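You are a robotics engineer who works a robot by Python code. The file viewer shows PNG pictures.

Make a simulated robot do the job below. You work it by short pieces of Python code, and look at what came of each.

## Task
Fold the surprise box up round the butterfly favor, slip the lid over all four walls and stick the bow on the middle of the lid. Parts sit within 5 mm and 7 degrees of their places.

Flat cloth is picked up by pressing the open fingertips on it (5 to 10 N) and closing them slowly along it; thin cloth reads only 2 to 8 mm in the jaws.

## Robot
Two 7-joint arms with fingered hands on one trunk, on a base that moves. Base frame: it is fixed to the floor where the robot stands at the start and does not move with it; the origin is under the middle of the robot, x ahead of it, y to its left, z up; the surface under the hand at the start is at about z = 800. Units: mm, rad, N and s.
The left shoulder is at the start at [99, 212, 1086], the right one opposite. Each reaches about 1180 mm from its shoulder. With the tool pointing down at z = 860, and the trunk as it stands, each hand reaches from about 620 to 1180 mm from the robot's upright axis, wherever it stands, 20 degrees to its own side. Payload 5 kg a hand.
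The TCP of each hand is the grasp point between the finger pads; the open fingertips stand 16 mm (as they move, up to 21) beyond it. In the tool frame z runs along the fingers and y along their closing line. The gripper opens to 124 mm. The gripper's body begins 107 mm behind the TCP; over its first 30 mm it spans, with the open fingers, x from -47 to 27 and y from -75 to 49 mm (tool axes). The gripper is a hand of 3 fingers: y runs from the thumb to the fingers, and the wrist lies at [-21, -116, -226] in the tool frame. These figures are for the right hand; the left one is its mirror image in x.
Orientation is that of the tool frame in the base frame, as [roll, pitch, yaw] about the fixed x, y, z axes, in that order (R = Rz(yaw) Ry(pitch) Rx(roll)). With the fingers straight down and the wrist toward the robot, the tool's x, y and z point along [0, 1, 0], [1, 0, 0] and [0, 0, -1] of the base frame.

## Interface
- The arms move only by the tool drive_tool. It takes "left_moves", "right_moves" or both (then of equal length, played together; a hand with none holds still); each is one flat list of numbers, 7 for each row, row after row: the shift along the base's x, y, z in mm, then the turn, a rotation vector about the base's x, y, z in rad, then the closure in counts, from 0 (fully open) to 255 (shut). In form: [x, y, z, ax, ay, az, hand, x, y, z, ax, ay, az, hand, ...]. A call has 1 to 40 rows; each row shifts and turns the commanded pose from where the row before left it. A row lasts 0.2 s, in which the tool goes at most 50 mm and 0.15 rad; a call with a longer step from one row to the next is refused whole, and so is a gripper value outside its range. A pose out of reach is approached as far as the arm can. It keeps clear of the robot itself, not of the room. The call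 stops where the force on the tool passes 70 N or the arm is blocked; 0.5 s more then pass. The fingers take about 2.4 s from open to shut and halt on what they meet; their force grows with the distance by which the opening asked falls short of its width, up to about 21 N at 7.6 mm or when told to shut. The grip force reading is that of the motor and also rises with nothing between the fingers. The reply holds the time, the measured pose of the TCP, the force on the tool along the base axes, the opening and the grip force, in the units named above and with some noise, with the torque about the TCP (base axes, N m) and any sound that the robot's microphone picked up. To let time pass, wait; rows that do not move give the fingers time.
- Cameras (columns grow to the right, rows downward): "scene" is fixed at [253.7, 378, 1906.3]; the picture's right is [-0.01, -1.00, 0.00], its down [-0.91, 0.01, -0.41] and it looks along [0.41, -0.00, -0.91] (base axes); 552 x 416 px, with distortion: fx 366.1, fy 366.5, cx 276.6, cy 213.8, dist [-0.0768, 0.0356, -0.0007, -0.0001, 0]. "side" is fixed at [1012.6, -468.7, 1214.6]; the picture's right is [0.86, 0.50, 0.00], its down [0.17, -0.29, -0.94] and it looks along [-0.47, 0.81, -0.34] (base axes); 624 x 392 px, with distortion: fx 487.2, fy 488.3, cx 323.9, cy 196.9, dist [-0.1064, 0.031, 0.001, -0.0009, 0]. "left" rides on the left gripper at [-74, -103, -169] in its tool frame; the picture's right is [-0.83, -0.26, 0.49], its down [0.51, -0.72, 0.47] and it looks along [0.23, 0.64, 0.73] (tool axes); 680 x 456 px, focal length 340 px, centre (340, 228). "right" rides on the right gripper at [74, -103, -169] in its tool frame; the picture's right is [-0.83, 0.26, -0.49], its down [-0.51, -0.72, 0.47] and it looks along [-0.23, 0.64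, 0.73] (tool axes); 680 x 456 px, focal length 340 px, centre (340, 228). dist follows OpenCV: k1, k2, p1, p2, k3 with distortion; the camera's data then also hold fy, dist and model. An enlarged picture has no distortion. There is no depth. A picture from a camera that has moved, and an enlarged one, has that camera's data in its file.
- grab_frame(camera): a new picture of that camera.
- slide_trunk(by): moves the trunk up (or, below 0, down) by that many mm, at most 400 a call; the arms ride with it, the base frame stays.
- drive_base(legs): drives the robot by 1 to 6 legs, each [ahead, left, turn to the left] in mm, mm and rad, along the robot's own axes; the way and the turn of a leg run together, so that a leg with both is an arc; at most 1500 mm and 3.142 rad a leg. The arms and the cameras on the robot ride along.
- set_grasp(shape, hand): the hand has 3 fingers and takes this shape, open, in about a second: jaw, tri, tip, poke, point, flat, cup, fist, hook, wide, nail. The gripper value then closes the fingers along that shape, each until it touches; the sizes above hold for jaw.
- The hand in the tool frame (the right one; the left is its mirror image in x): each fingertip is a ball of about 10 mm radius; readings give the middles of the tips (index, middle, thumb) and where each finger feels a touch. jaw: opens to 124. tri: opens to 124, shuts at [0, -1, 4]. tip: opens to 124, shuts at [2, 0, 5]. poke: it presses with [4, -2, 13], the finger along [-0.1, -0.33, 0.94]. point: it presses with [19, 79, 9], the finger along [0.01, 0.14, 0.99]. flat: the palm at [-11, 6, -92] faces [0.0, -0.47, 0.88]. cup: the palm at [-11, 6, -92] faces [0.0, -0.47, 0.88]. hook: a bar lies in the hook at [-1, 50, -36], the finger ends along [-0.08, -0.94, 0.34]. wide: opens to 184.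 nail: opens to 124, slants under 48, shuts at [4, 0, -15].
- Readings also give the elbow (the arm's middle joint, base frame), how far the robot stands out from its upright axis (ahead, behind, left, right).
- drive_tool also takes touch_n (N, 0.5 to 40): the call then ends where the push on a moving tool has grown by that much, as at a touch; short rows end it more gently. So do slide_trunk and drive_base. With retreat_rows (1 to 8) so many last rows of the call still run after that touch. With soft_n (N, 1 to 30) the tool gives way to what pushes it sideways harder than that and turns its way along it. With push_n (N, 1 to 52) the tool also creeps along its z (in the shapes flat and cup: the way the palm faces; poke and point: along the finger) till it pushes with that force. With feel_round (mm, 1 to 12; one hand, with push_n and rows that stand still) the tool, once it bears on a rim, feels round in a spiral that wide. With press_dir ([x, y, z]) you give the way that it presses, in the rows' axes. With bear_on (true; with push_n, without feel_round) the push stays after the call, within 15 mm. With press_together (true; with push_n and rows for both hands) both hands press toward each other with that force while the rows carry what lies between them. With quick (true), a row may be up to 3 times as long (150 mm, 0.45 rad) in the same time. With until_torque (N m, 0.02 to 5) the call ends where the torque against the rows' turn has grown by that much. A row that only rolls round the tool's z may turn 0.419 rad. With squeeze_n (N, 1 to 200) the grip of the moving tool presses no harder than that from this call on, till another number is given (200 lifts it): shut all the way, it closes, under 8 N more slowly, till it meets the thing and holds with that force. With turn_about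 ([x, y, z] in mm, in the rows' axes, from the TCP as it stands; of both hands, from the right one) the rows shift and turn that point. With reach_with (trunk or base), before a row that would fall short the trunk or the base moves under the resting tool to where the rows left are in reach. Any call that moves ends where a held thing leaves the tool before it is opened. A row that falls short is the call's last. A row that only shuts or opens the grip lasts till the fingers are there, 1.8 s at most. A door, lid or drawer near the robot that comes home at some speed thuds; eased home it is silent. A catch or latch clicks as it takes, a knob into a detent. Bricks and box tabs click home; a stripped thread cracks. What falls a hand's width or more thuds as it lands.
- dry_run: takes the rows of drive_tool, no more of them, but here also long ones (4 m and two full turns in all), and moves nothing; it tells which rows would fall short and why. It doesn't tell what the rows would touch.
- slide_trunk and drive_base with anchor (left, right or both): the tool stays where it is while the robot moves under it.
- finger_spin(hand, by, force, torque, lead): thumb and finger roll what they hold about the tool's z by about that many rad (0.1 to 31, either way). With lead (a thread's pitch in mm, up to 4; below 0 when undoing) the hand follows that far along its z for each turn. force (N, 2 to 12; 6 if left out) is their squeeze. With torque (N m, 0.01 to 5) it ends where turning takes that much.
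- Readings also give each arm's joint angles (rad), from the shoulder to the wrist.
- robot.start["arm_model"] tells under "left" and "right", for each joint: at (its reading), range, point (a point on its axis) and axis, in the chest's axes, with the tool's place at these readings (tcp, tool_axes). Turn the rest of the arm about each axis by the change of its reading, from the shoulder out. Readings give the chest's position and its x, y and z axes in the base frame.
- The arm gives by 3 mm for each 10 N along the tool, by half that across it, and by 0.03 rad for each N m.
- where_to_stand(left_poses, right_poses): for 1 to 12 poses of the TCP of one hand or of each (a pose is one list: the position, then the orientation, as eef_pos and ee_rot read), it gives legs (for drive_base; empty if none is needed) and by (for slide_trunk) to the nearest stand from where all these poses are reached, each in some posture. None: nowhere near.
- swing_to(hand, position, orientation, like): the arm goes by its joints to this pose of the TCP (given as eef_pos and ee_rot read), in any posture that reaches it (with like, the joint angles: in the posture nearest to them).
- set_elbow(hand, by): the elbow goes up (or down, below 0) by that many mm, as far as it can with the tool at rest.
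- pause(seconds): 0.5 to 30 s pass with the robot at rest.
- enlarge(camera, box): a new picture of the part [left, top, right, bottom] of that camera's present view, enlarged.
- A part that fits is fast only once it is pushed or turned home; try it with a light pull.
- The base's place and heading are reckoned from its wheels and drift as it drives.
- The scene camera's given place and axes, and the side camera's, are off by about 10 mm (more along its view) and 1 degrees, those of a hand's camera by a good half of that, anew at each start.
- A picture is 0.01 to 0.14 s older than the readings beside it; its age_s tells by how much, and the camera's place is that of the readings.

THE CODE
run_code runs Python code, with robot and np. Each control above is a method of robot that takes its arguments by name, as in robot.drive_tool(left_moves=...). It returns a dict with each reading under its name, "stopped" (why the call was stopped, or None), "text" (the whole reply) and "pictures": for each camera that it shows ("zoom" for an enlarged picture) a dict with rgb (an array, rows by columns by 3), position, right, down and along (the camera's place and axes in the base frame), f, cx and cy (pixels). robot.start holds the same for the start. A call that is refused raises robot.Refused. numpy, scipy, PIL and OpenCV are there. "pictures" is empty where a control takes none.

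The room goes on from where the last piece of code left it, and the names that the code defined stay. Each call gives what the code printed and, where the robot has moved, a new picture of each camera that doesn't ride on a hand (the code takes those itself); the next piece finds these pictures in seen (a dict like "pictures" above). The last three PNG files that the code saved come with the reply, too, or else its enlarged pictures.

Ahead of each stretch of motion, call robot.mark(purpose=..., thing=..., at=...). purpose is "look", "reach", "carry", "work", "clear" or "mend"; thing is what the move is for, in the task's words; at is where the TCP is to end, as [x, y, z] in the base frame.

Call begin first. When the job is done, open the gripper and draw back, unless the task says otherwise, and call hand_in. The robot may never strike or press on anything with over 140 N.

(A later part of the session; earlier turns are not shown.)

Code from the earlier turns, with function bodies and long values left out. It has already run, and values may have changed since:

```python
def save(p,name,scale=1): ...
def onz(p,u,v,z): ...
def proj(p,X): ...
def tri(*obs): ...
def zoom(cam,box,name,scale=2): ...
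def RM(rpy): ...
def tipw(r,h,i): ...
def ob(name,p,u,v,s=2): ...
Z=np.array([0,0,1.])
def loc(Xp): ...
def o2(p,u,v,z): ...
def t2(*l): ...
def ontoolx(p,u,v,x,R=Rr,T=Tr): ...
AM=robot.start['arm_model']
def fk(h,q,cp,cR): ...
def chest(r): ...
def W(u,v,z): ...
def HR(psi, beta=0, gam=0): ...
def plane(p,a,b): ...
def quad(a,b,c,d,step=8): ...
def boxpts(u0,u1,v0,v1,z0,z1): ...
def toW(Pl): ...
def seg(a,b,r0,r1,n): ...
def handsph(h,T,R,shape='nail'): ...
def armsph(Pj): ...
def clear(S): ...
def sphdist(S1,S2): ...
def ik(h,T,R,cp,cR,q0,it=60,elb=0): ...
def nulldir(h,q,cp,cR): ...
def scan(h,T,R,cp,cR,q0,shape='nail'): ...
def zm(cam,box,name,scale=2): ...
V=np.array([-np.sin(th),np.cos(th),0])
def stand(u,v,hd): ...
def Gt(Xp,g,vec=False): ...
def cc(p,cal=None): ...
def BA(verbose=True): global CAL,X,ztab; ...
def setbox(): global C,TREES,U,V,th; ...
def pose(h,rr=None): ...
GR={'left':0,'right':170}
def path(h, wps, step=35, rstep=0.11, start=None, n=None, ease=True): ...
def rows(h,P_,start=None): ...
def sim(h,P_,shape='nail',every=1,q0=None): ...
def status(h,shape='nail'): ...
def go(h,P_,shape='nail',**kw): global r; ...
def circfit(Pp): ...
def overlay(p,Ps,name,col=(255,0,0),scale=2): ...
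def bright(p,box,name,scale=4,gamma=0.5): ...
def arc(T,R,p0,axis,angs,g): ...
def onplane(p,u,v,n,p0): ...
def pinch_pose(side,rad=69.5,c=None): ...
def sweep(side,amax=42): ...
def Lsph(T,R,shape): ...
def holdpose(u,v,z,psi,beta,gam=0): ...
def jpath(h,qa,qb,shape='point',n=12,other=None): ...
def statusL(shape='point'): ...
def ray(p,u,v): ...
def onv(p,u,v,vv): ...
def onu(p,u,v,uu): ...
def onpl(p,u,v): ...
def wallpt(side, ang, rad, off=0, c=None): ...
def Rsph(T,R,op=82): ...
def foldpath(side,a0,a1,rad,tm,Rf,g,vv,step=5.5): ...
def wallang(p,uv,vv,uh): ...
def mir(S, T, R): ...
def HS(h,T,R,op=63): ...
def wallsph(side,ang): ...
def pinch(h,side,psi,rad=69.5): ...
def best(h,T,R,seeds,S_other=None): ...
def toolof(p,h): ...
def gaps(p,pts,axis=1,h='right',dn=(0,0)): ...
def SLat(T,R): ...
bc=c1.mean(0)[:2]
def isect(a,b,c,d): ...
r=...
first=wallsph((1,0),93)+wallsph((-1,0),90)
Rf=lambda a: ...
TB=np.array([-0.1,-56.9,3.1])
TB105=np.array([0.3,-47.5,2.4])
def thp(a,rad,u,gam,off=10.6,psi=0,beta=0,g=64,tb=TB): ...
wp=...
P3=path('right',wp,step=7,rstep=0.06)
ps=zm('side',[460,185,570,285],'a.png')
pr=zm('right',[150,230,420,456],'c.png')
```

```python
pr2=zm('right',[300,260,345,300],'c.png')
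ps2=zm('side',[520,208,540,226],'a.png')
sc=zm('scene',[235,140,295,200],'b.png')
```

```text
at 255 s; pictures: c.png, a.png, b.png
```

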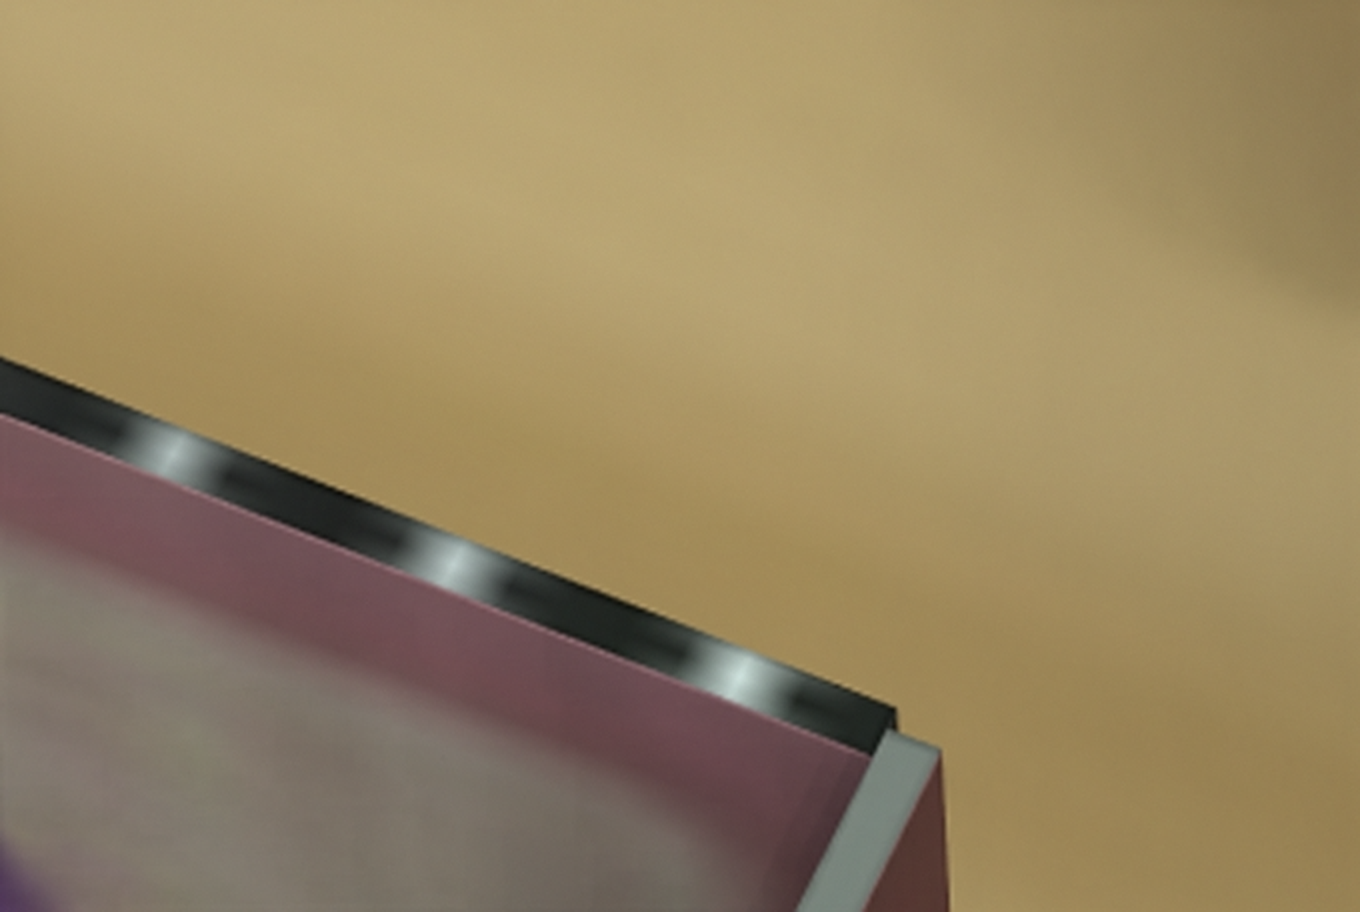

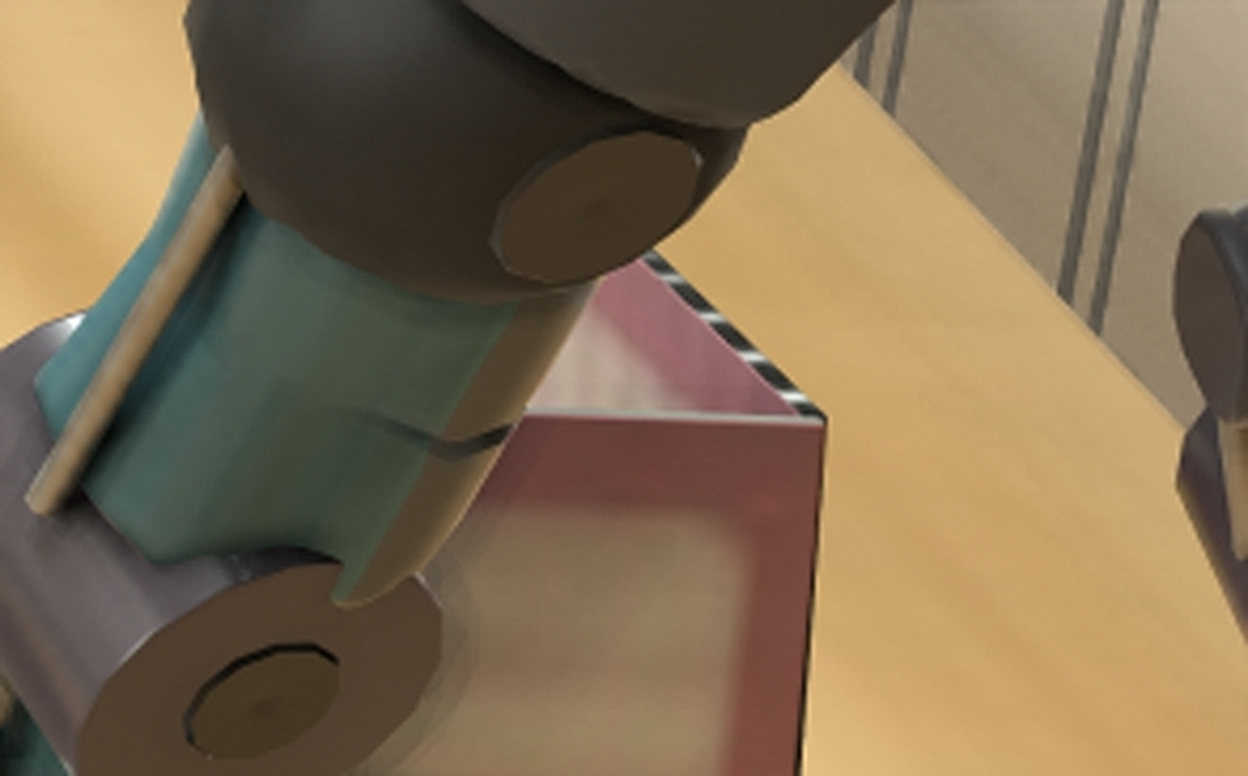

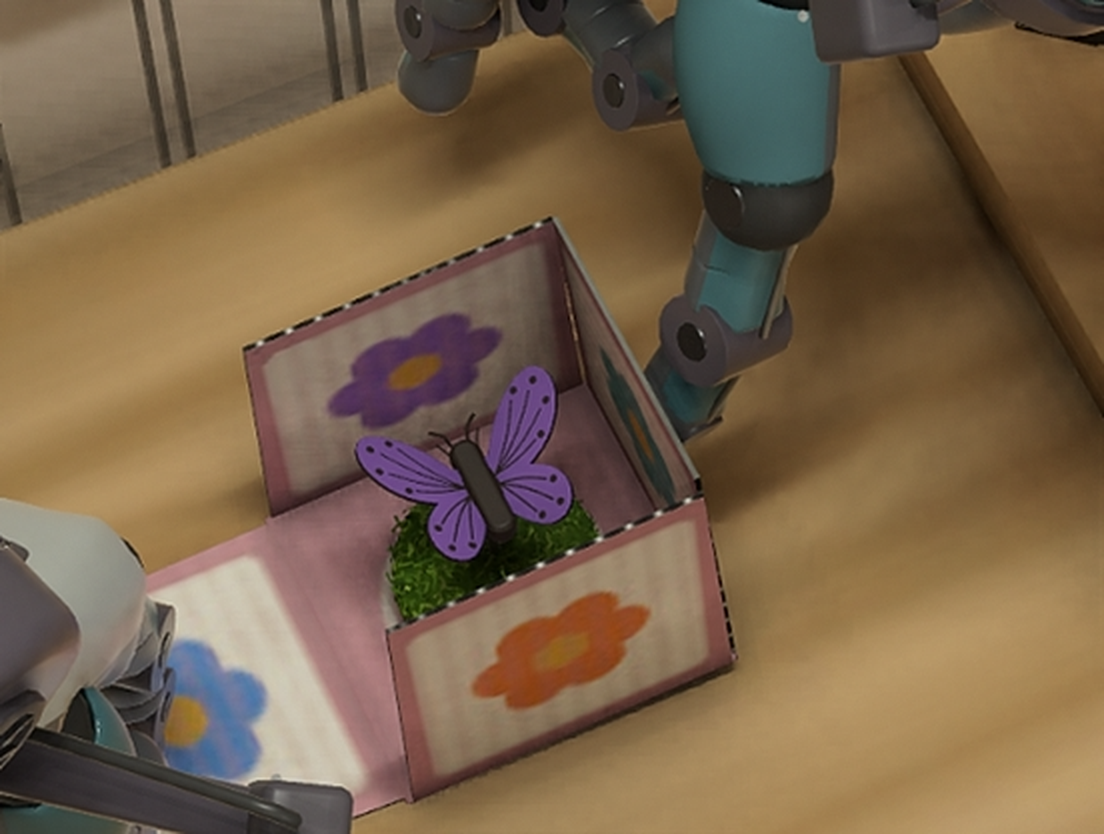

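```python
cp,cR=chest(r)
T0,Rq,p0,ax=pinch('left',(0,1),0)
print(loc(T0),ax)
LP=[(T0,Rq,124)]+arc(T0,Rq,p0,ax,[10,20,30],132)
q=sim('left',path('left',[(T0+np.array([0,0,40]),Rq,124),(T0,Rq,124)]),every=3)
q=sim('left',LP,q0=q)
print(AM['left']['range'])
```

```text
[ 39.65  93.5  809.12] [ 0.91  0.41 -0.  ]
0 [ -9. 130. 838.] True elb [-296.  445. 1322.] sur 53.0 hand sur 30.0 [ 1.7   0.59 -2.11  1.69  1.03 -0.75  0.73]
3 [ 25. 105. 847.] True elb [-286.  429. 1305.] ply 58.0 hand sur 54.0 [ 1.66  0.55 -2.04  1.68  0.81 -0.85  1.04]
6 [ 40.  94. 849.] True elb [-285.  421. 1280.] ply 41.0 hand sur 76.0 [ 1.6   0.53 -1.98  1.71  0.6  -1.    1.35]
8 [ 40.  93. 809.] True elb [-284.  412. 1255.] ply 15.0 hand sur 72.0 [ 1.54  0.51 -1.99  1.65  0.53 -0.98  1.39]
0 [ 40.  93. 809.] True elb [-284.  412. 1255.] ply 15.0 hand sur 72.0 [ 1.54  0.51 -1.99  1.65  0.53 -0.98  1.39]
1 [ 40.  91. 821.] True elb [-261.  381. 1266.] ply 30.0 hand ply 89.0 [ 1.57  0.43 -2.03  1.65  0.55 -1.15  1.35]
2 [ 40.  86. 832.] True elb [-240.  344. 1275.] ply 41.0 hand wall 89.0 [ 1.6   0.34 -2.07  1.62  0.57 -1.3   1.3 ]
3 [ 40.  80. 843.] True elb [-222.  303. 1278.] ply 48.0 hand wall 89.0 [ 1.61  0.25 -2.11  1.58  0.58 -1.44  1.26]
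[[-1.15192, 2.96706], [-0.40143, 2.56563], [-2.56563, 2.56563], [0.03491, 2.51327], [-2.86234, 2.86234], [-2.00713, 2.00713], [-3.00197, 3.00197]]
at 255 s; pictures: none, as the robot has not moved
```

```python
q0,ok=ik('left',T0,Rq,cp,cR,[1.54,0.51,-1.99,1.65,0.53,-0.98,1.39])
for k,e,c,q in scan('left',T0,Rq,cp,cR,q0):
    if -6<=k<=6: print(k,loc(e).round(),c,q.round(2))
```

```text
-6 [-393.  397. 1062.] {'ply': -60.0, 'sur': 70.0, 'rack': 244.0, 'stem': 135.0, 'wall': 237.0} [ 0.96  0.51 -1.18  1.65  0.32 -1.21  0.83]
-5 [-374.  410. 1093.] {'ply': -60.0, 'sur': 69.0, 'rack': 244.0, 'stem': 133.0, 'wall': 237.0} [ 1.05  0.54 -1.31  1.65  0.36 -1.18  0.92]
-4 [-356.  420. 1125.] {'ply': -60.0, 'sur': 68.0, 'rack': 244.0, 'stem': 141.0, 'wall': 237.0} [ 1.15  0.56 -1.45  1.65  0.4  -1.14  1.01]
-3 [-338.  424. 1157.] {'ply': -41.0, 'sur': 68.0, 'rack': 244.0, 'stem': 158.0, 'wall': 237.0} [ 1.25  0.56 -1.58  1.65  0.44 -1.11  1.1 ]
-2 [-320.  425. 1189.] {'ply': -20.0, 'sur': 68.0, 'rack': 244.0, 'stem': 182.0, 'wall': 237.0} [ 1.35  0.56 -1.72  1.65  0.47 -1.07  1.2 ]
-1 [-302.  420. 1222.] {'ply': 1.0, 'sur': 68.0, 'rack': 244.0, 'stem': 212.0, 'wall': 237.0} [ 1.44  0.54 -1.86  1.65  0.51 -1.02  1.29]
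0 [-284.  412. 1255.] {'ply': 15.0, 'sur': 69.0, 'rack': 244.0, 'stem': 242.0, 'wall': 237.0} [ 1.54  0.51 -1.99  1.65  0.53 -0.98  1.39]
0 [-284.  412. 1255.] {'ply': 15.0, 'sur': 69.0, 'rack': 244.0, 'stem': 242.0, 'wall': 237.0} [ 1.54  0.51 -1.99  1.65  0.53 -0.98  1.39]
1 [-267.  398. 1288.] {'ply': 30.0, 'sur': 71.0, 'rack': 244.0, 'stem': 273.0, 'wall': 237.0} [ 1.63  0.47 -2.12  1.65  0.56 -0.93  1.49]
2 [-251.  379. 1320.] {'ply': 40.0, 'sur': 73.0, 'rack': 244.0, 'stem': 306.0, 'wall': 237.0} [ 1.71  0.41 -2.25  1.65  0.57 -0.87  1.59]
3 [-236.  355. 1350.] {'ply': 48.0, 'sur': 75.0, 'rack': 244.0, 'stem': 337.0, 'wall': 237.0} [ 1.78  0.35 -2.37  1.65  0.59 -0.82  1.71]
4 [-223.  327. 1378.] {'ply': 54.0, 'sur': 78.0, 'rack': 244.0, 'stem': 366.0, 'wall': 237.0} [ 1.85  0.28 -2.48  1.65  0.59 -0.76  1.82]
at 255 s; pictures: none, as the robot has not moved
```

```python
qL=np.array([1.71,0.41,-2.25,1.65,0.57,-0.87,1.59]); SLs=[]
for T,R,g in LP+[(T+np.array([0,0,0.]),R,g) for T,R,g in []]:
    qL,ok=ik('left',T,R,cp,cR,qL); Pj=fk('left',qL,cp,cR)[2]; S=HS('left',T,R,75)+armsph(Pj); SLs+=S
    print(loc(T).round(),ok,loc(Pj[3]).round(),min(clear(armsph(Pj)).values()),qL.round(2))
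SLc=SLat(*pose('left'))+armsph(fk('left',r['left_joint angles'],cp,cR)[2])
boxS=first+wallsph((0,-1),92)
res=[]
qR=np.array(r['right_joint angles'])
for ut in (25,40,55):
  for psi in (-10,10,30,50):
    for beta in (-15,0,15):
      for gam in (-25,-40,-52):
        R=HR(psi,beta,gam); T=W(ut,-66,895.5)-R@TB
        q,ok=ik('right',T,R,cp,cR,qR)
        if not ok: continue
        Pj=fk('right',q,cp,cR)[2]; Sh=HS('right',T,R,92); Sa=armsph(Pj); c=clear(Sh+Sa)
        Sx=[s for s in Sh if np.linalg.norm(s[0]-(T+R@TB))>22]
        res.append((round(sphdist(Sh+Sa,SLs)),min(c.values()),round(sphdist(Sx,boxS)),ut,psi,beta,gam,q.round(2)))
res.sort(key=lambda a:-min(a[0],a[1]+10,a[2]*4))
for a in res[:25]: print(a)
```

```text
[ 40.  93. 809.] True [-251.  379. 1320.] 40.0 [ 1.71  0.41 -2.25  1.65  0.57 -0.87  1.59]
[ 40.  91. 821.] True [-230.  341. 1335.] 51.0 [ 1.75  0.32 -2.29  1.65  0.63 -1.03  1.54]
[ 40.  86. 832.] True [-213.  298. 1344.] 59.0 [ 1.77  0.22 -2.32  1.62  0.69 -1.18  1.49]
[ 40.  80. 843.] True [-199.  252. 1347.] 62.0 [ 1.77  0.12 -2.36  1.58  0.75 -1.31  1.43]
(39, 34.0, 22, 25, -10, 15, -25, array([ 1.09,  0.78, -1.21,  1.71,  0.81, -1.03,  1.48]))
(39, 31.0, 22, 25, 10, 15, -25, array([ 1.22,  0.76, -1.34,  1.59,  1.12, -0.88,  1.02]))
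(37, 38.0, 21, 25, 10, 0, -40, array([ 1.07,  0.86, -1.27,  1.67,  0.99, -0.47,  1.1 ]))
(46, 26.0, 19, 25, 10, -15, -52, array([ 0.96,  0.9 , -1.25,  1.65,  0.81, -0.05,  1.19]))
(46, 26.0, 22, 25, 10, 15, -40, array([ 1.14,  0.81, -1.31,  1.56,  1.33, -0.66,  0.95]))
(35, 40.0, 21, 40, 30, -15, -40, array([ 1.09,  0.83, -1.29,  1.53,  1.99, -0.34, -0.19]))
(44, 25.0, 21, 55, 30, -15, -40, array([ 1.09,  0.8 , -1.27,  1.48,  2.02, -0.37, -0.23]))
(39, 24.0, 22, 40, -10, 15, -25, array([ 1.11,  0.76, -1.21,  1.66,  0.83, -1.02,  1.45]))
(45, 23.0, 21, 40, 10, 0, -40, array([ 1.09,  0.84, -1.28,  1.63,  1.04, -0.46,  1.05]))
(33, 27.0, 21, 40, 30, 0, -40, array([ 1.19,  0.77, -1.36,  1.45,  1.82, -0.55,  0.15]))
(36, 22.0, 22, 40, 30, 15, -25, array([ 1.31,  0.68, -1.43,  1.41,  1.47, -0.87,  0.48]))
(45, 21.0, 19, 40, 10, -15, -52, array([ 1.02,  0.89, -1.32,  1.61,  0.88, -0.02,  1.14]))
(31, 24.0, 19, 55, 10, -15, -40, array([ 0.96,  0.85, -1.17,  1.67,  0.62, -0.31,  1.23]))
(30, 36.0, 22, 25, 30, 15, -25, array([ 1.31,  0.7 , -1.43,  1.46,  1.44, -0.86,  0.51]))
(30, 27.0, 17, 25, 30, 15, -40, array([ 1.22,  0.72, -1.35,  1.38,  1.74, -0.79,  0.35]))
(33, 20.0, 19, 55, -10, 0, -40, array([ 0.91,  0.82, -1.08,  1.74,  0.46, -0.7 ,  1.65]))
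(44, 20.0, 19, 55, 10, -15, -52, array([ 1.09,  0.87, -1.4 ,  1.57,  0.96,  0.02,  1.1 ]))
(35, 19.0, 20, 40, 30, -15, -52, array([ 0.9 ,  0.73, -0.98,  1.39,  2.21, -0.57, -0.43]))
(39, 19.0, 22, 55, 30, 0, -25, array([ 1.29,  0.76, -1.44,  1.51,  1.36, -0.6 ,  0.48]))
(28, 33.0, 22, 40, 30, 0, -25, array([ 1.28,  0.78, -1.44,  1.56,  1.32, -0.6 ,  0.53]))
(33, 18.0, 21, 40, 30, 0, -52, array([ 1.06,  0.73, -1.18,  1.34,  2.1 , -0.64, -0.09]))
(40, 17.0, 22, 40, 10, 15, -25, array([ 1.23,  0.74, -1.35,  1.54,  1.14, -0.88,  0.99]))
(45, 16.0, 22, 40, 10, 15, -40, array([ 1.16,  0.79, -1.31,  1.51,  1.36, -0.66,  0.91]))
(44, 16.0, 20, 55, 30, -15, -52, array([ 0.91,  0.71, -0.98,  1.34,  2.22, -0.6 , -0.45]))
(25, 39.0, 19, 40, 10, -15, -40, array([ 0.93,  0.86, -1.15,  1.71,  0.57, -0.32,  1.27]))
at 255 s; pictures: none, as the robot has not moved
```

```python
boxS=first+wallsph((0,-1),70)
res=[]
for vt in (-52,-45):
  for psi in (-25,-10,5,20,35):
    for beta in (-10,5,20):
      for gam in (-30,-42,-54):
        R=HR(psi,beta,gam); T=W(-6.2,vt,896)-R@TB
        q,ok=ik('right',T,R,cp,cR,qR)
        if not ok: continue
        Pj=fk('right',q,cp,cR)[2]; Sh=HS('right',T,R,92); Sa=armsph(Pj); c=clear(Sh+Sa)
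        Sx=[s for s in Sh if np.linalg.norm(s[0]-(T+R@TB))>22]
        res.append((round(sphdist(Sh+Sa,SLs)),min(c.values()),min(c,key=c.get),round(sphdist(Sx,boxS)),vt,psi,beta,gam,q.round(2)))
res.sort(key=lambda a:-min(a[0],a[1]+10,a[3]*4))
for a in res[:20]: print(a)
```

```text
(27, 17.0, 'rack', 8, -45, 5, 5, -54, array([ 0.94,  0.87, -1.21,  1.7 ,  1.  , -0.33,  1.27]))
(22, 31.0, 'rack', 13, -52, 5, -10, -54, array([ 0.78,  0.87, -1.05,  1.75,  0.56, -0.21,  1.43]))
(26, 12.0, 'rack', 9, -52, 5, 5, -54, array([ 0.95,  0.89, -1.22,  1.71,  1.03, -0.32,  1.25]))
(22, 35.0, 'rack', 11, -45, 5, -10, -54, array([ 0.78,  0.86, -1.04,  1.75,  0.55, -0.22,  1.43]))
(20, 18.0, 'rack', 6, -52, -10, 5, -54, array([ 0.71,  0.85, -0.96,  1.83,  0.41, -0.52,  1.82]))
(17, 36.0, 'rack', 15, -52, 5, 5, -42, array([ 0.99,  0.86, -1.2 ,  1.76,  0.85, -0.56,  1.32]))
(17, 47.0, 'rack', 10, -52, 20, 5, -42, array([ 1.15,  0.84, -1.37,  1.63,  1.41, -0.49,  0.72]))
(17, 18.0, 'rack', 6, -52, 20, 5, -54, array([ 1.06,  0.84, -1.31,  1.56,  1.87, -0.41,  0.34]))
(24, 22.0, 'rack', 4, -52, -25, 20, -30, array([ 0.96,  0.8 , -1.11,  1.84,  0.67, -1.12,  1.85]))
(21, 12.0, 'rack', 4, -52, -25, 20, -42, array([ 0.83,  0.83, -1.03,  1.87,  0.56, -0.93,  1.98]))
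(18, 10.0, 'rack', 4, -52, -25, 20, -54, array([ 0.67,  0.83, -0.92,  1.88,  0.41, -0.75,  2.12]))
(29, 47.0, 'rack', 4, -52, 5, 20, -30, array([ 1.15,  0.78, -1.3 ,  1.65,  1.11, -0.9 ,  1.18]))
(13, 26.0, 'rack', 14, -52, -10, -10, -54, array([ 0.55,  0.8 , -0.82,  1.87,  0.03, -0.47,  1.86]))
(30, 22.0, 'rack', 3, -52, 5, 20, -42, array([ 1.08,  0.82, -1.26,  1.65,  1.22, -0.7 ,  1.17]))
(19, 22.0, 'rack', 3, -45, -10, 5, -54, array([ 0.71,  0.84, -0.96,  1.83,  0.4 , -0.53,  1.82]))
(12, 41.0, 'rack', 11, -45, 5, 5, -42, array([ 0.99,  0.85, -1.2 ,  1.76,  0.84, -0.57,  1.33]))
(12, 51.0, 'rack', 10, -45, 20, 5, -42, array([ 1.15,  0.83, -1.37,  1.63,  1.39, -0.49,  0.74]))
(12, 22.0, 'rack', 6, -45, 20, 5, -54, array([ 1.07,  0.83, -1.31,  1.56,  1.85, -0.4 ,  0.37]))
(10, 16.0, 'rack', 8, -52, -25, 5, -54, array([ 0.57,  0.79, -0.85,  1.93,  0.07, -0.77,  2.13]))
(10, 26.0, 'rack', 13, -45, -10, -10, -54, array([ 0.56,  0.79, -0.82,  1.87,  0.02, -0.48,  1.86]))
at 255 s; pictures: none, as the robot has not moved
```

```python
wp=[thp(84,62,36,-26,psi=8,beta=1),thp(71,68,33,-27,psi=8,beta=3,off=11.5),thp(70,86,30,-29,psi=8,beta=5,off=14),thp(70,98,28,-31,psi=8,beta=7,off=9),thp(70,101,28,-32,psi=8,beta=8,off=2)]
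P4=path('right',wp,step=9,rstep=0.06)
for T,R,g in P4:
    S=HS('right',T,R,92); c=clear(S); print(loc(T+R@TB).round(1),c['rack'],c['wall'],round(sphdist(S,wallsph((0,-1),70)),1))
```

```text
[ 37.3 -73.9 863.1] 37.0 27.0 -4.2
[ 36.3 -80.3 861.5] 31.0 28.0 -10.0
[ 35.1 -88.1 860.9] 23.0 29.0 -9.5
[ 33.4 -96.6 860.9] 15.0 30.0 -1.4
[  31.9 -103.3  865. ] 12.0 31.0 3.1
[  30.3 -107.8  874.6] 15.0 31.0 3.9
[  28.7 -107.8  883.8] 20.0 32.0 3.1
[  28.  -106.8  891. ] 22.0 32.0 5.5
[  28.  -101.8  894.8] 27.0 31.0 5.4
at 255 s; pictures: none, as the robot has not moved
```

```python
wp=[thp(84,62,35,-23,psi=8,beta=0),thp(71,68,32,-22,psi=8,beta=1,off=11.5),thp(70,86,29,-24,psi=8,beta=3,off=14),thp(70,98,28,-28,psi=8,beta=6,off=9),thp(70,101,28,-30,psi=8,beta=7,off=2)]
P4=path('right',wp,step=8,rstep=0.05)
print([clear(HS('right',T,R,92))['rack'] for T,R,g in P4])
robot.mark(purpose='reach',thing='top edge of the teal wall, to hold the box',at=[float(x) for x in P4[-1][0]])
go('right',P4)
ps=zm('side',[460,185,570,285],'a.png')
sc=zm('scene',[235,140,295,200],'b.png')
pr=zm('right',[150,230,420,456],'c.png')
print([loc(tipw(r,'right',i)).round(1) for i in range(3)])
```

```text
[40.0, 37.0, 33.0, 28.0, 24.0, 25.0, 27.0, 27.0, 27.0, 30.0]
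right t 257.5 TCP [ 83.88 -95.8  893.  ] psi 7.9 beta 6.7 gam -30.2 open 92.6 gf 0.1 F [-0.1, -0.3, 0.0] None stopped None
   elbow [-272. -569. 1174.] q [1.124, 0.874, -1.283, 1.681, 1.007, -0.702, 1.091] arm {'ply': 191.0, 'sur': 396.0, 'rack': 137.0, 'stem': 803.0, 'wall': 152.0} hand {'ply': 203.0, 'sur': 311.0, 'rack': 30.0, 'stem': 719.0, 'wall': 37.0} tips [[0.8, 56.5, 4.8], [-12.5, -4.5, -56.9], [0.2, -56.6, 2.6]]
   ['left_still pressing with: 3', 'left_touch: [[-24.6, 85.7, 7.0], -, -]']
[array([138.6, -85.1, 882.7]), array([  89.8, -134.9,  936. ]), array([  27.7, -102.1,  897.4])]
at 258 s; pictures: scene, side, a.png, b.png, c.png
```

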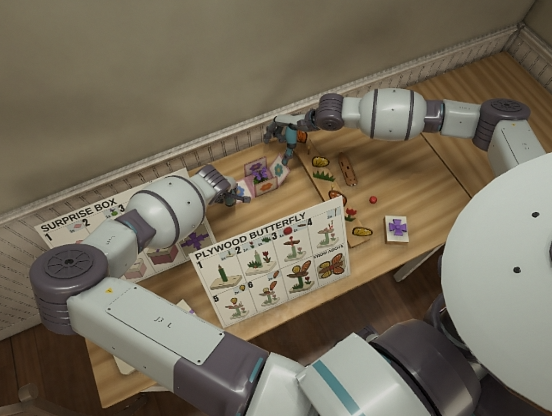

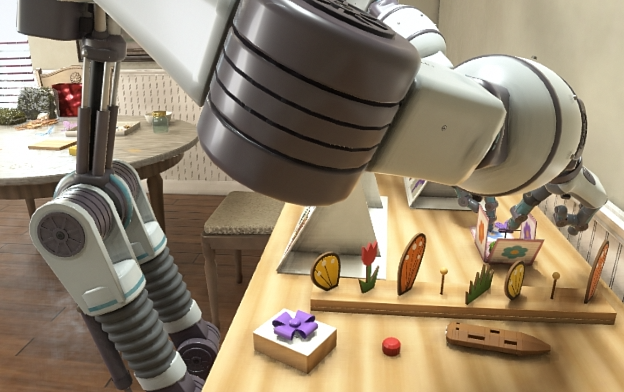

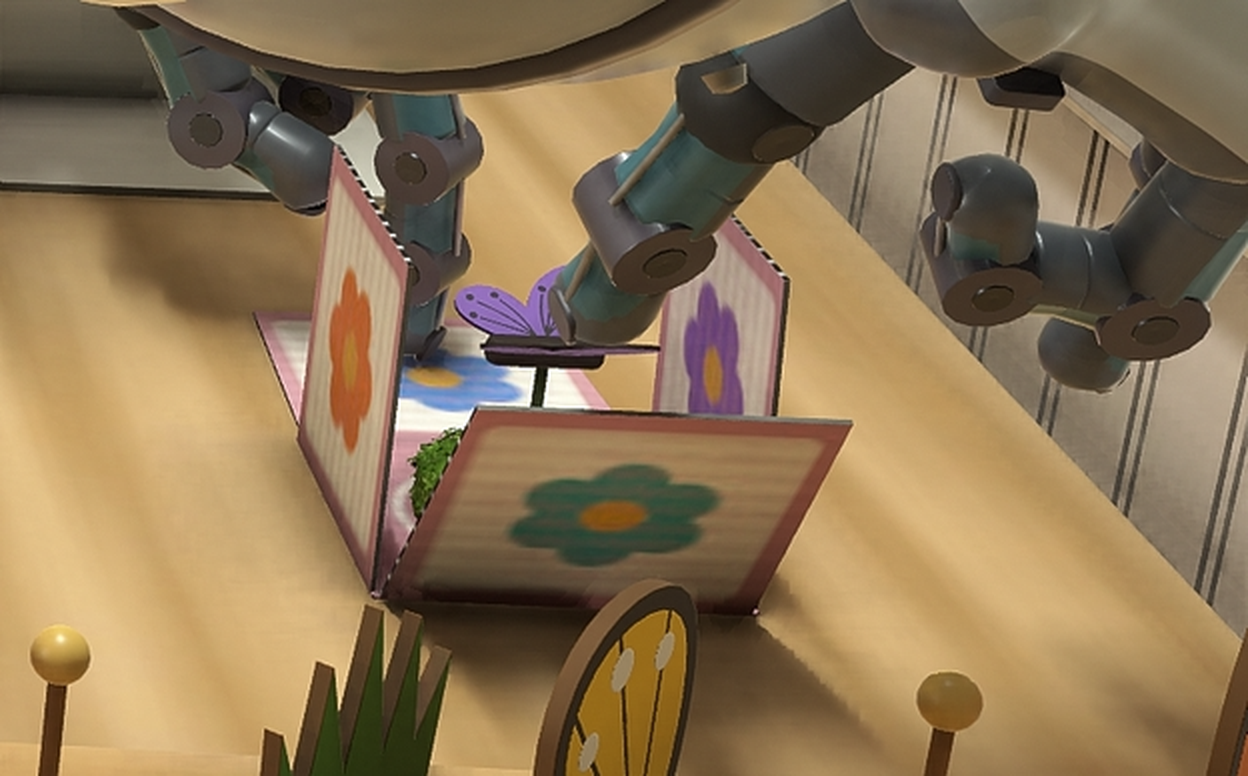

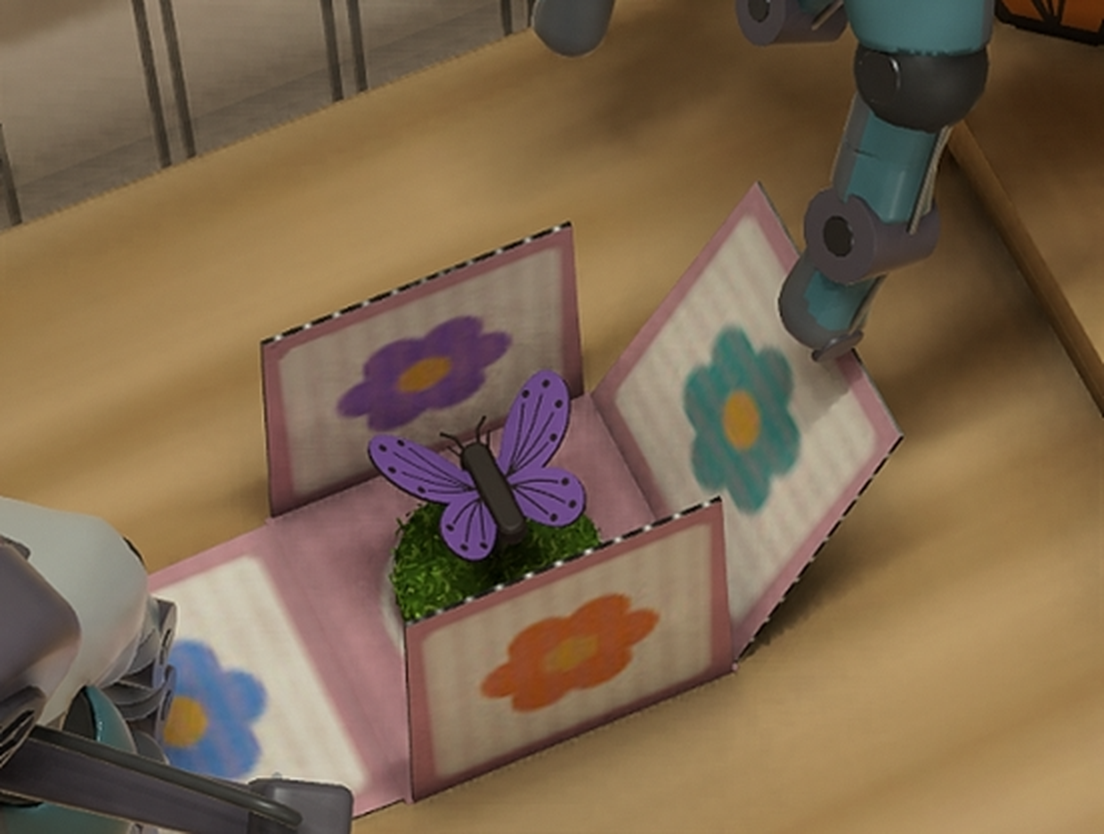

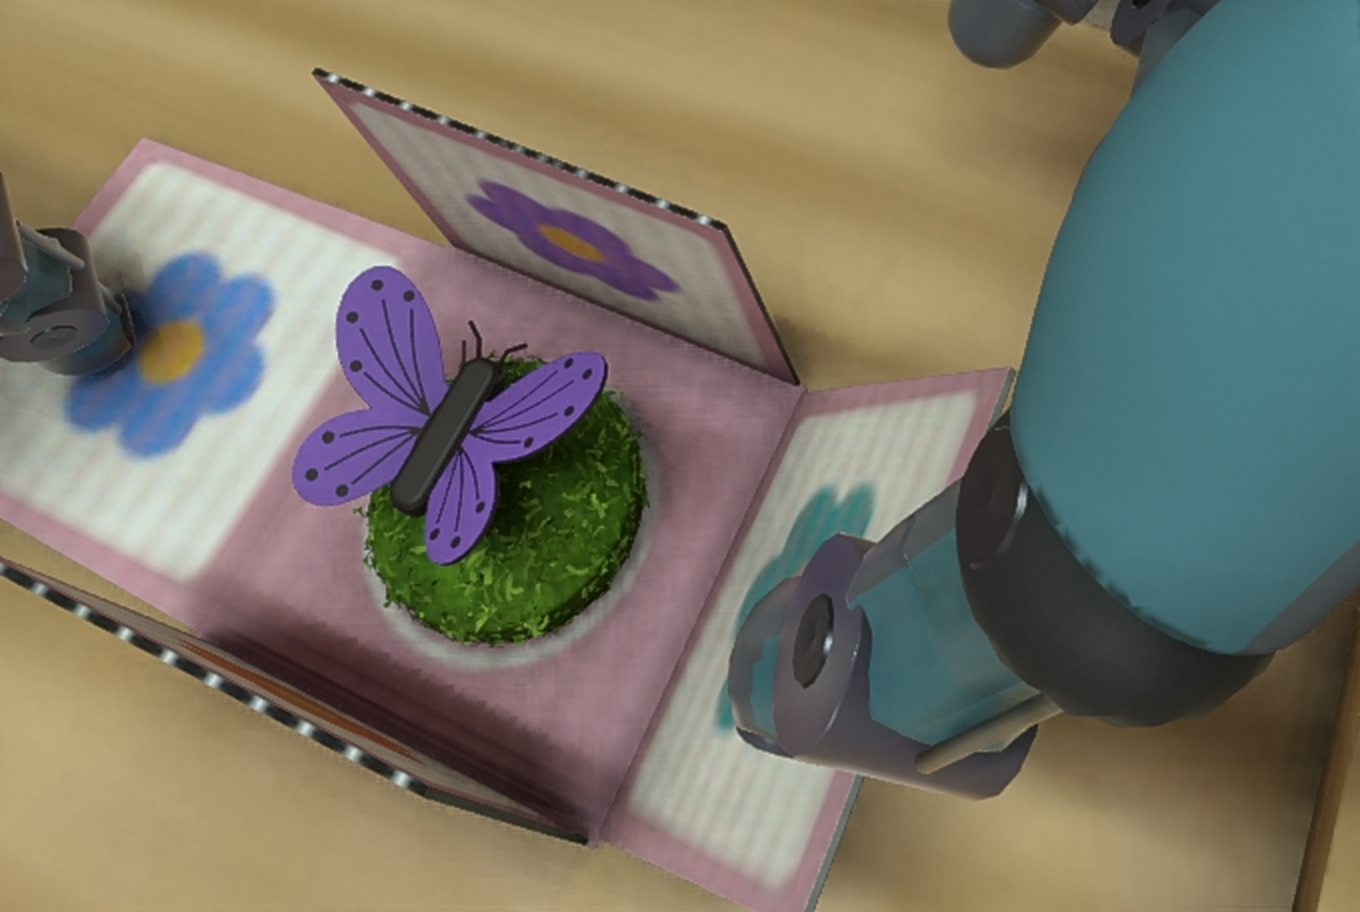

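```python
for a,b in (((478,406),(903,436)),((851,422),(758,183)),((376,597),(736,668)),((757,613),(591,395)),((785,276),(570,224)),((407,264),(720,497))):
    X,res=t2((ps,*a),(sc,*b)); l=loc(X); print(l.round(1),res,round(np.degrees(np.arctan2(l[2]-800.6,-(l[1]+65.4))),1))
for a,b in (((851,422),(1012,369)),((376,597),(594,848)),((757,613),(805,390)),((785,276),(722,222)),((407,264),(424,789))):
    X,res=t2((ps,*a),(pr,*b)); print('R',loc(X).round(1),res)
X,res=t2((ps,607,303),(sc,820,305)); print('thumb ball',loc(X).round(1),res)
```

```text
[  -2.7 -110.3  872.3] [0.3 0.3] 57.9
[  78.4 -110.5  871.9] [0.2 0.2] 57.7
[ -6.6 -64.1 800.2] [0.3 0.3] -163.4
[ 82.6 -65.  800.5] [0.6 0.6] -168.2
[ 78.4 -59.8 886. ] [0.2 0.2] 93.8
[ -7.5 -59.5 885.9] [0.3 0.3] 94.0
R [  79.2 -110.3  872. ] [0.6 0.6]
R [ -6.7 -64.6 800.7] [0.2 0.2]
R [ 83.2 -65.  800.8] [0.1 0.1]
R [ 79.6 -59.5 886.2] [0.9 0.9]
R [ -6.8 -59.  885.3] [0.8 0.8]
thumb ball [  25.4 -101.6  895. ] [0.3 0.3]
at 258 s; pictures: none, as the robot has not moved
```

```python
Rh=HR(8,7,-31); hv=-64.7
def edge(a,rad=85.3): a=np.radians(a); return np.array([hv-rad*np.cos(a),800.6+rad*np.sin(a)])
nrm=10*np.array([-np.sin(np.radians(26)),np.cos(np.radians(26))])
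def hp(a,rad=85.3,R=Rh,u=28): e=edge(a,rad)+nrm; return (W(u,*e)-R@TB,R,64)
P5=path('right',[(W(28,-113,893)-Rh@TB,Rh,64),hp(57.8,91)],step=6,ease=False)+[hp(57.8,x) for x in (89,87,85,83,81.5)]
print([clear(HS('right',T,R,92))['rack'] for T,R,g in P5])
robot.mark(purpose='reach',thing='top edge of the teal wall, to hold the box',at=[float(x) for x in hp(57.8)[0]])
go('right',P5,touch_n=1.5)
ps=zm('side',[460,185,570,285],'a.png')
sc=zm('scene',[235,140,295,200],'b.png')
print([loc(tipw(r,'right',i)).round(1) for i in range(3)])
```

```text
[25.0, 20.0, 16.0, 11.0, 11.0, 12.0, 12.0, 12.0, 11.0]
right t 259.9 TCP [  84.33 -108.94  876.2 ] psi 7.9 beta 7.1 gam -30.3 open 92.5 gf 0.2 F [0.1, -0.3, 0.8] None stopped stopped in row 9 (right hand): the force on the tool changed by as much as was asked; the commanded pose now lies on the row's line, as far along as the tool got
   elbow [-278. -573. 1173.] q [1.107, 0.88, -1.283, 1.653, 1.038, -0.672, 1.047] arm {'ply': 198.0, 'sur': 408.0, 'rack': 122.0, 'stem': 815.0, 'wall': 149.0} hand {'ply': 210.0, 'sur': 323.0, 'rack': 11.0, 'stem': 731.0, 'wall': 36.0} tips [[0.8, 56.5, 4.8], [-12.5, -4.5, -56.9], [-0.4, -58.1, 3.7]]
   ['left_still pressing with: 3', 'left_touch: [[-26.4, 85.0, 7.1], -, -]', 'right_touch: [-, -, [-0.3, -56.0, 13.2]]', "stopped in row 9 (right hand): the force on the tool changed by as much as was asked; the commanded pose now lies on the row's line, as far along as the tool got"]
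[array([139. , -98.2, 865.5]), array([  90.6, -148.2,  919.1]), array([  26.6, -115.4,  880. ])]
at 260 s; pictures: scene, side, a.png, b.png
```

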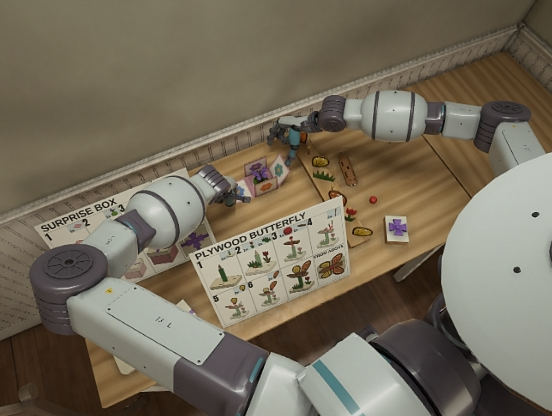

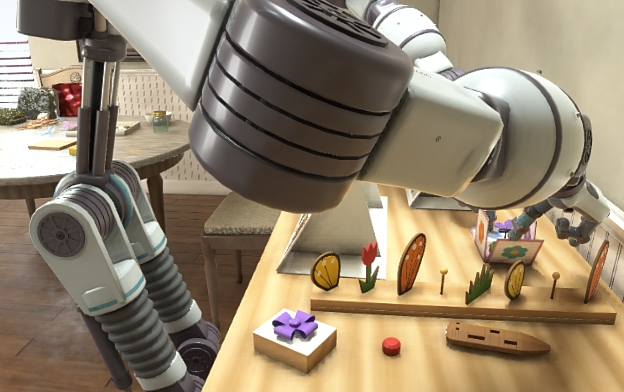

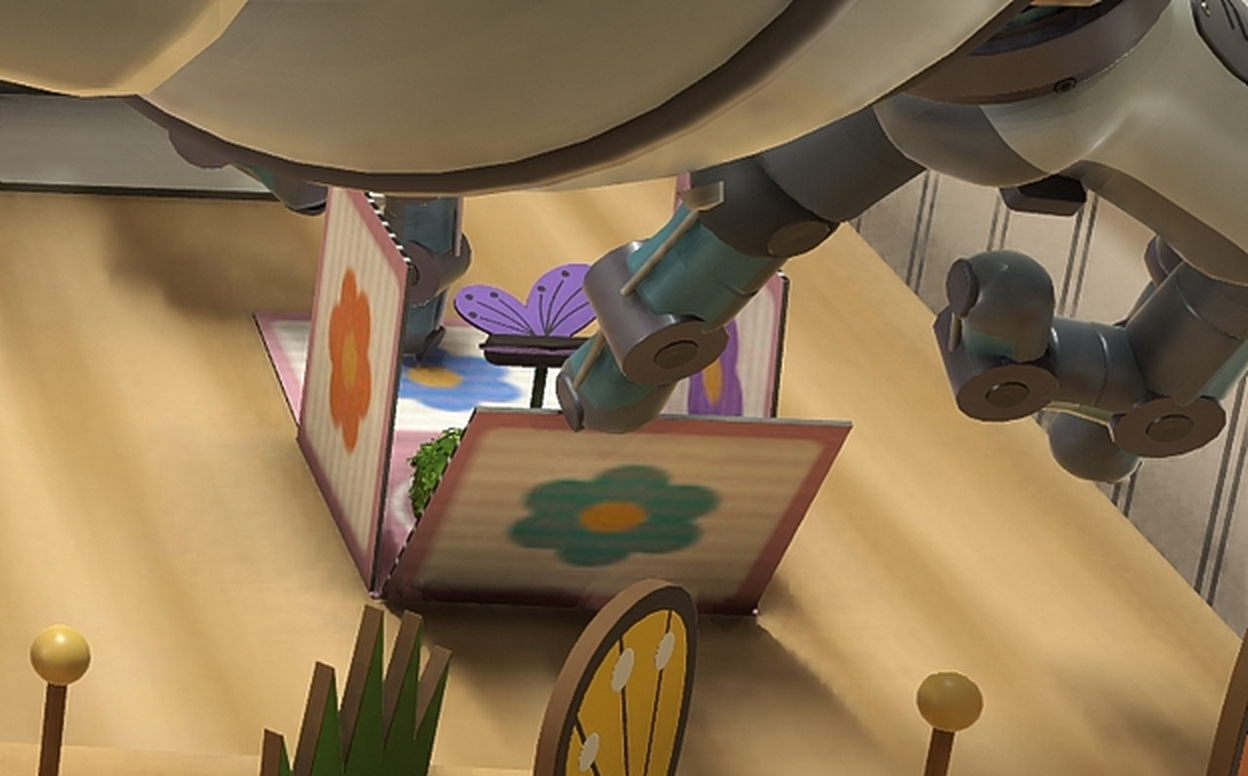

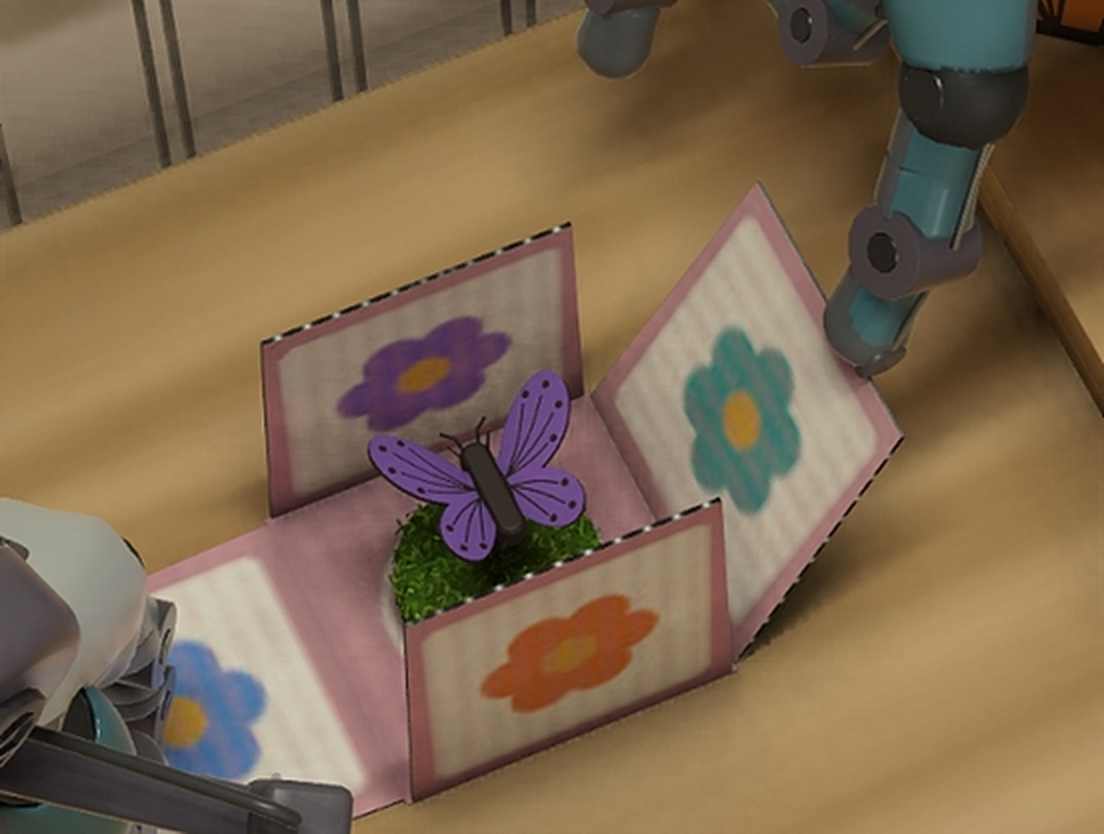

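```python
T,R=pose('right'); tc=np.array([-0.3,-56,13.2]); c0=loc(T+R@tc); print(c0)
P6=[]
for t in np.linspace(0,1,15)[1:]:
    a=57.8+(90.8-57.8)*t; R_=HR(8,7+6*t,-30.3+4.3*t); e=edge(a)-edge(57.8)
    P6.append((W(c0[0],c0[1]+e[0],c0[2]+e[1])-R_@tc,R_,64))
P6=[(T,R,64)]*2+P6
robot.mark(purpose='work',thing='teal wall of the surprise box',at=[float(x) for x in P6[-1][0]])
pd=V*np.sin(np.radians(18))-Z*np.cos(np.radians(18))
go('right',P6,push_n=3.5,press_dir=[float(x) for x in pd],bear_on=True)
ps=zm('side',[460,185,570,285],'a.png')
sc=zm('scene',[235,140,295,200],'b.png')
pr=zm('right',[150,230,420,456],'c.png')
print([loc(tipw(r,'right',i)).round(1) for i in range(3)])
```

```text
[  26.99 -110.42  871.69]
right t 263.6 TCP [ 84.64 -60.95 884.1 ] psi 8.0 beta 13.2 gam -25.6 open 91.7 gf 0.0 F [-0.2, -0.2, 1.5] None stopped None
   elbow [-239. -527. 1167.] q [1.176, 0.768, -1.299, 1.607, 1.059, -0.862, 1.072] arm {'ply': 179.0, 'sur': 344.0, 'rack': 136.0, 'stem': 764.0, 'wall': 128.0} hand {'ply': 212.0, 'sur': 259.0, 'rack': 52.0, 'stem': 687.0, 'wall': 32.0} tips [[0.8, 56.5, 4.8], [-12.5, -4.5, -56.9], [0.4, -56.9, 3.6]]
   ['left_still pressing with: 3', 'left_touch: [[-25.0, 84.5, 7.6], -, -]', 'right_still pressing with: 3.5', 'right_touch: [-, -, [-1.0, -54.7, 12.2]]']
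[array([137.8, -50.6, 867.3]), array([ 95.7, -96.2, 929.4]), array([ 28.8, -66.8, 894.2])]
at 264 s; pictures: scene, side, a.png, b.png, c.png
```

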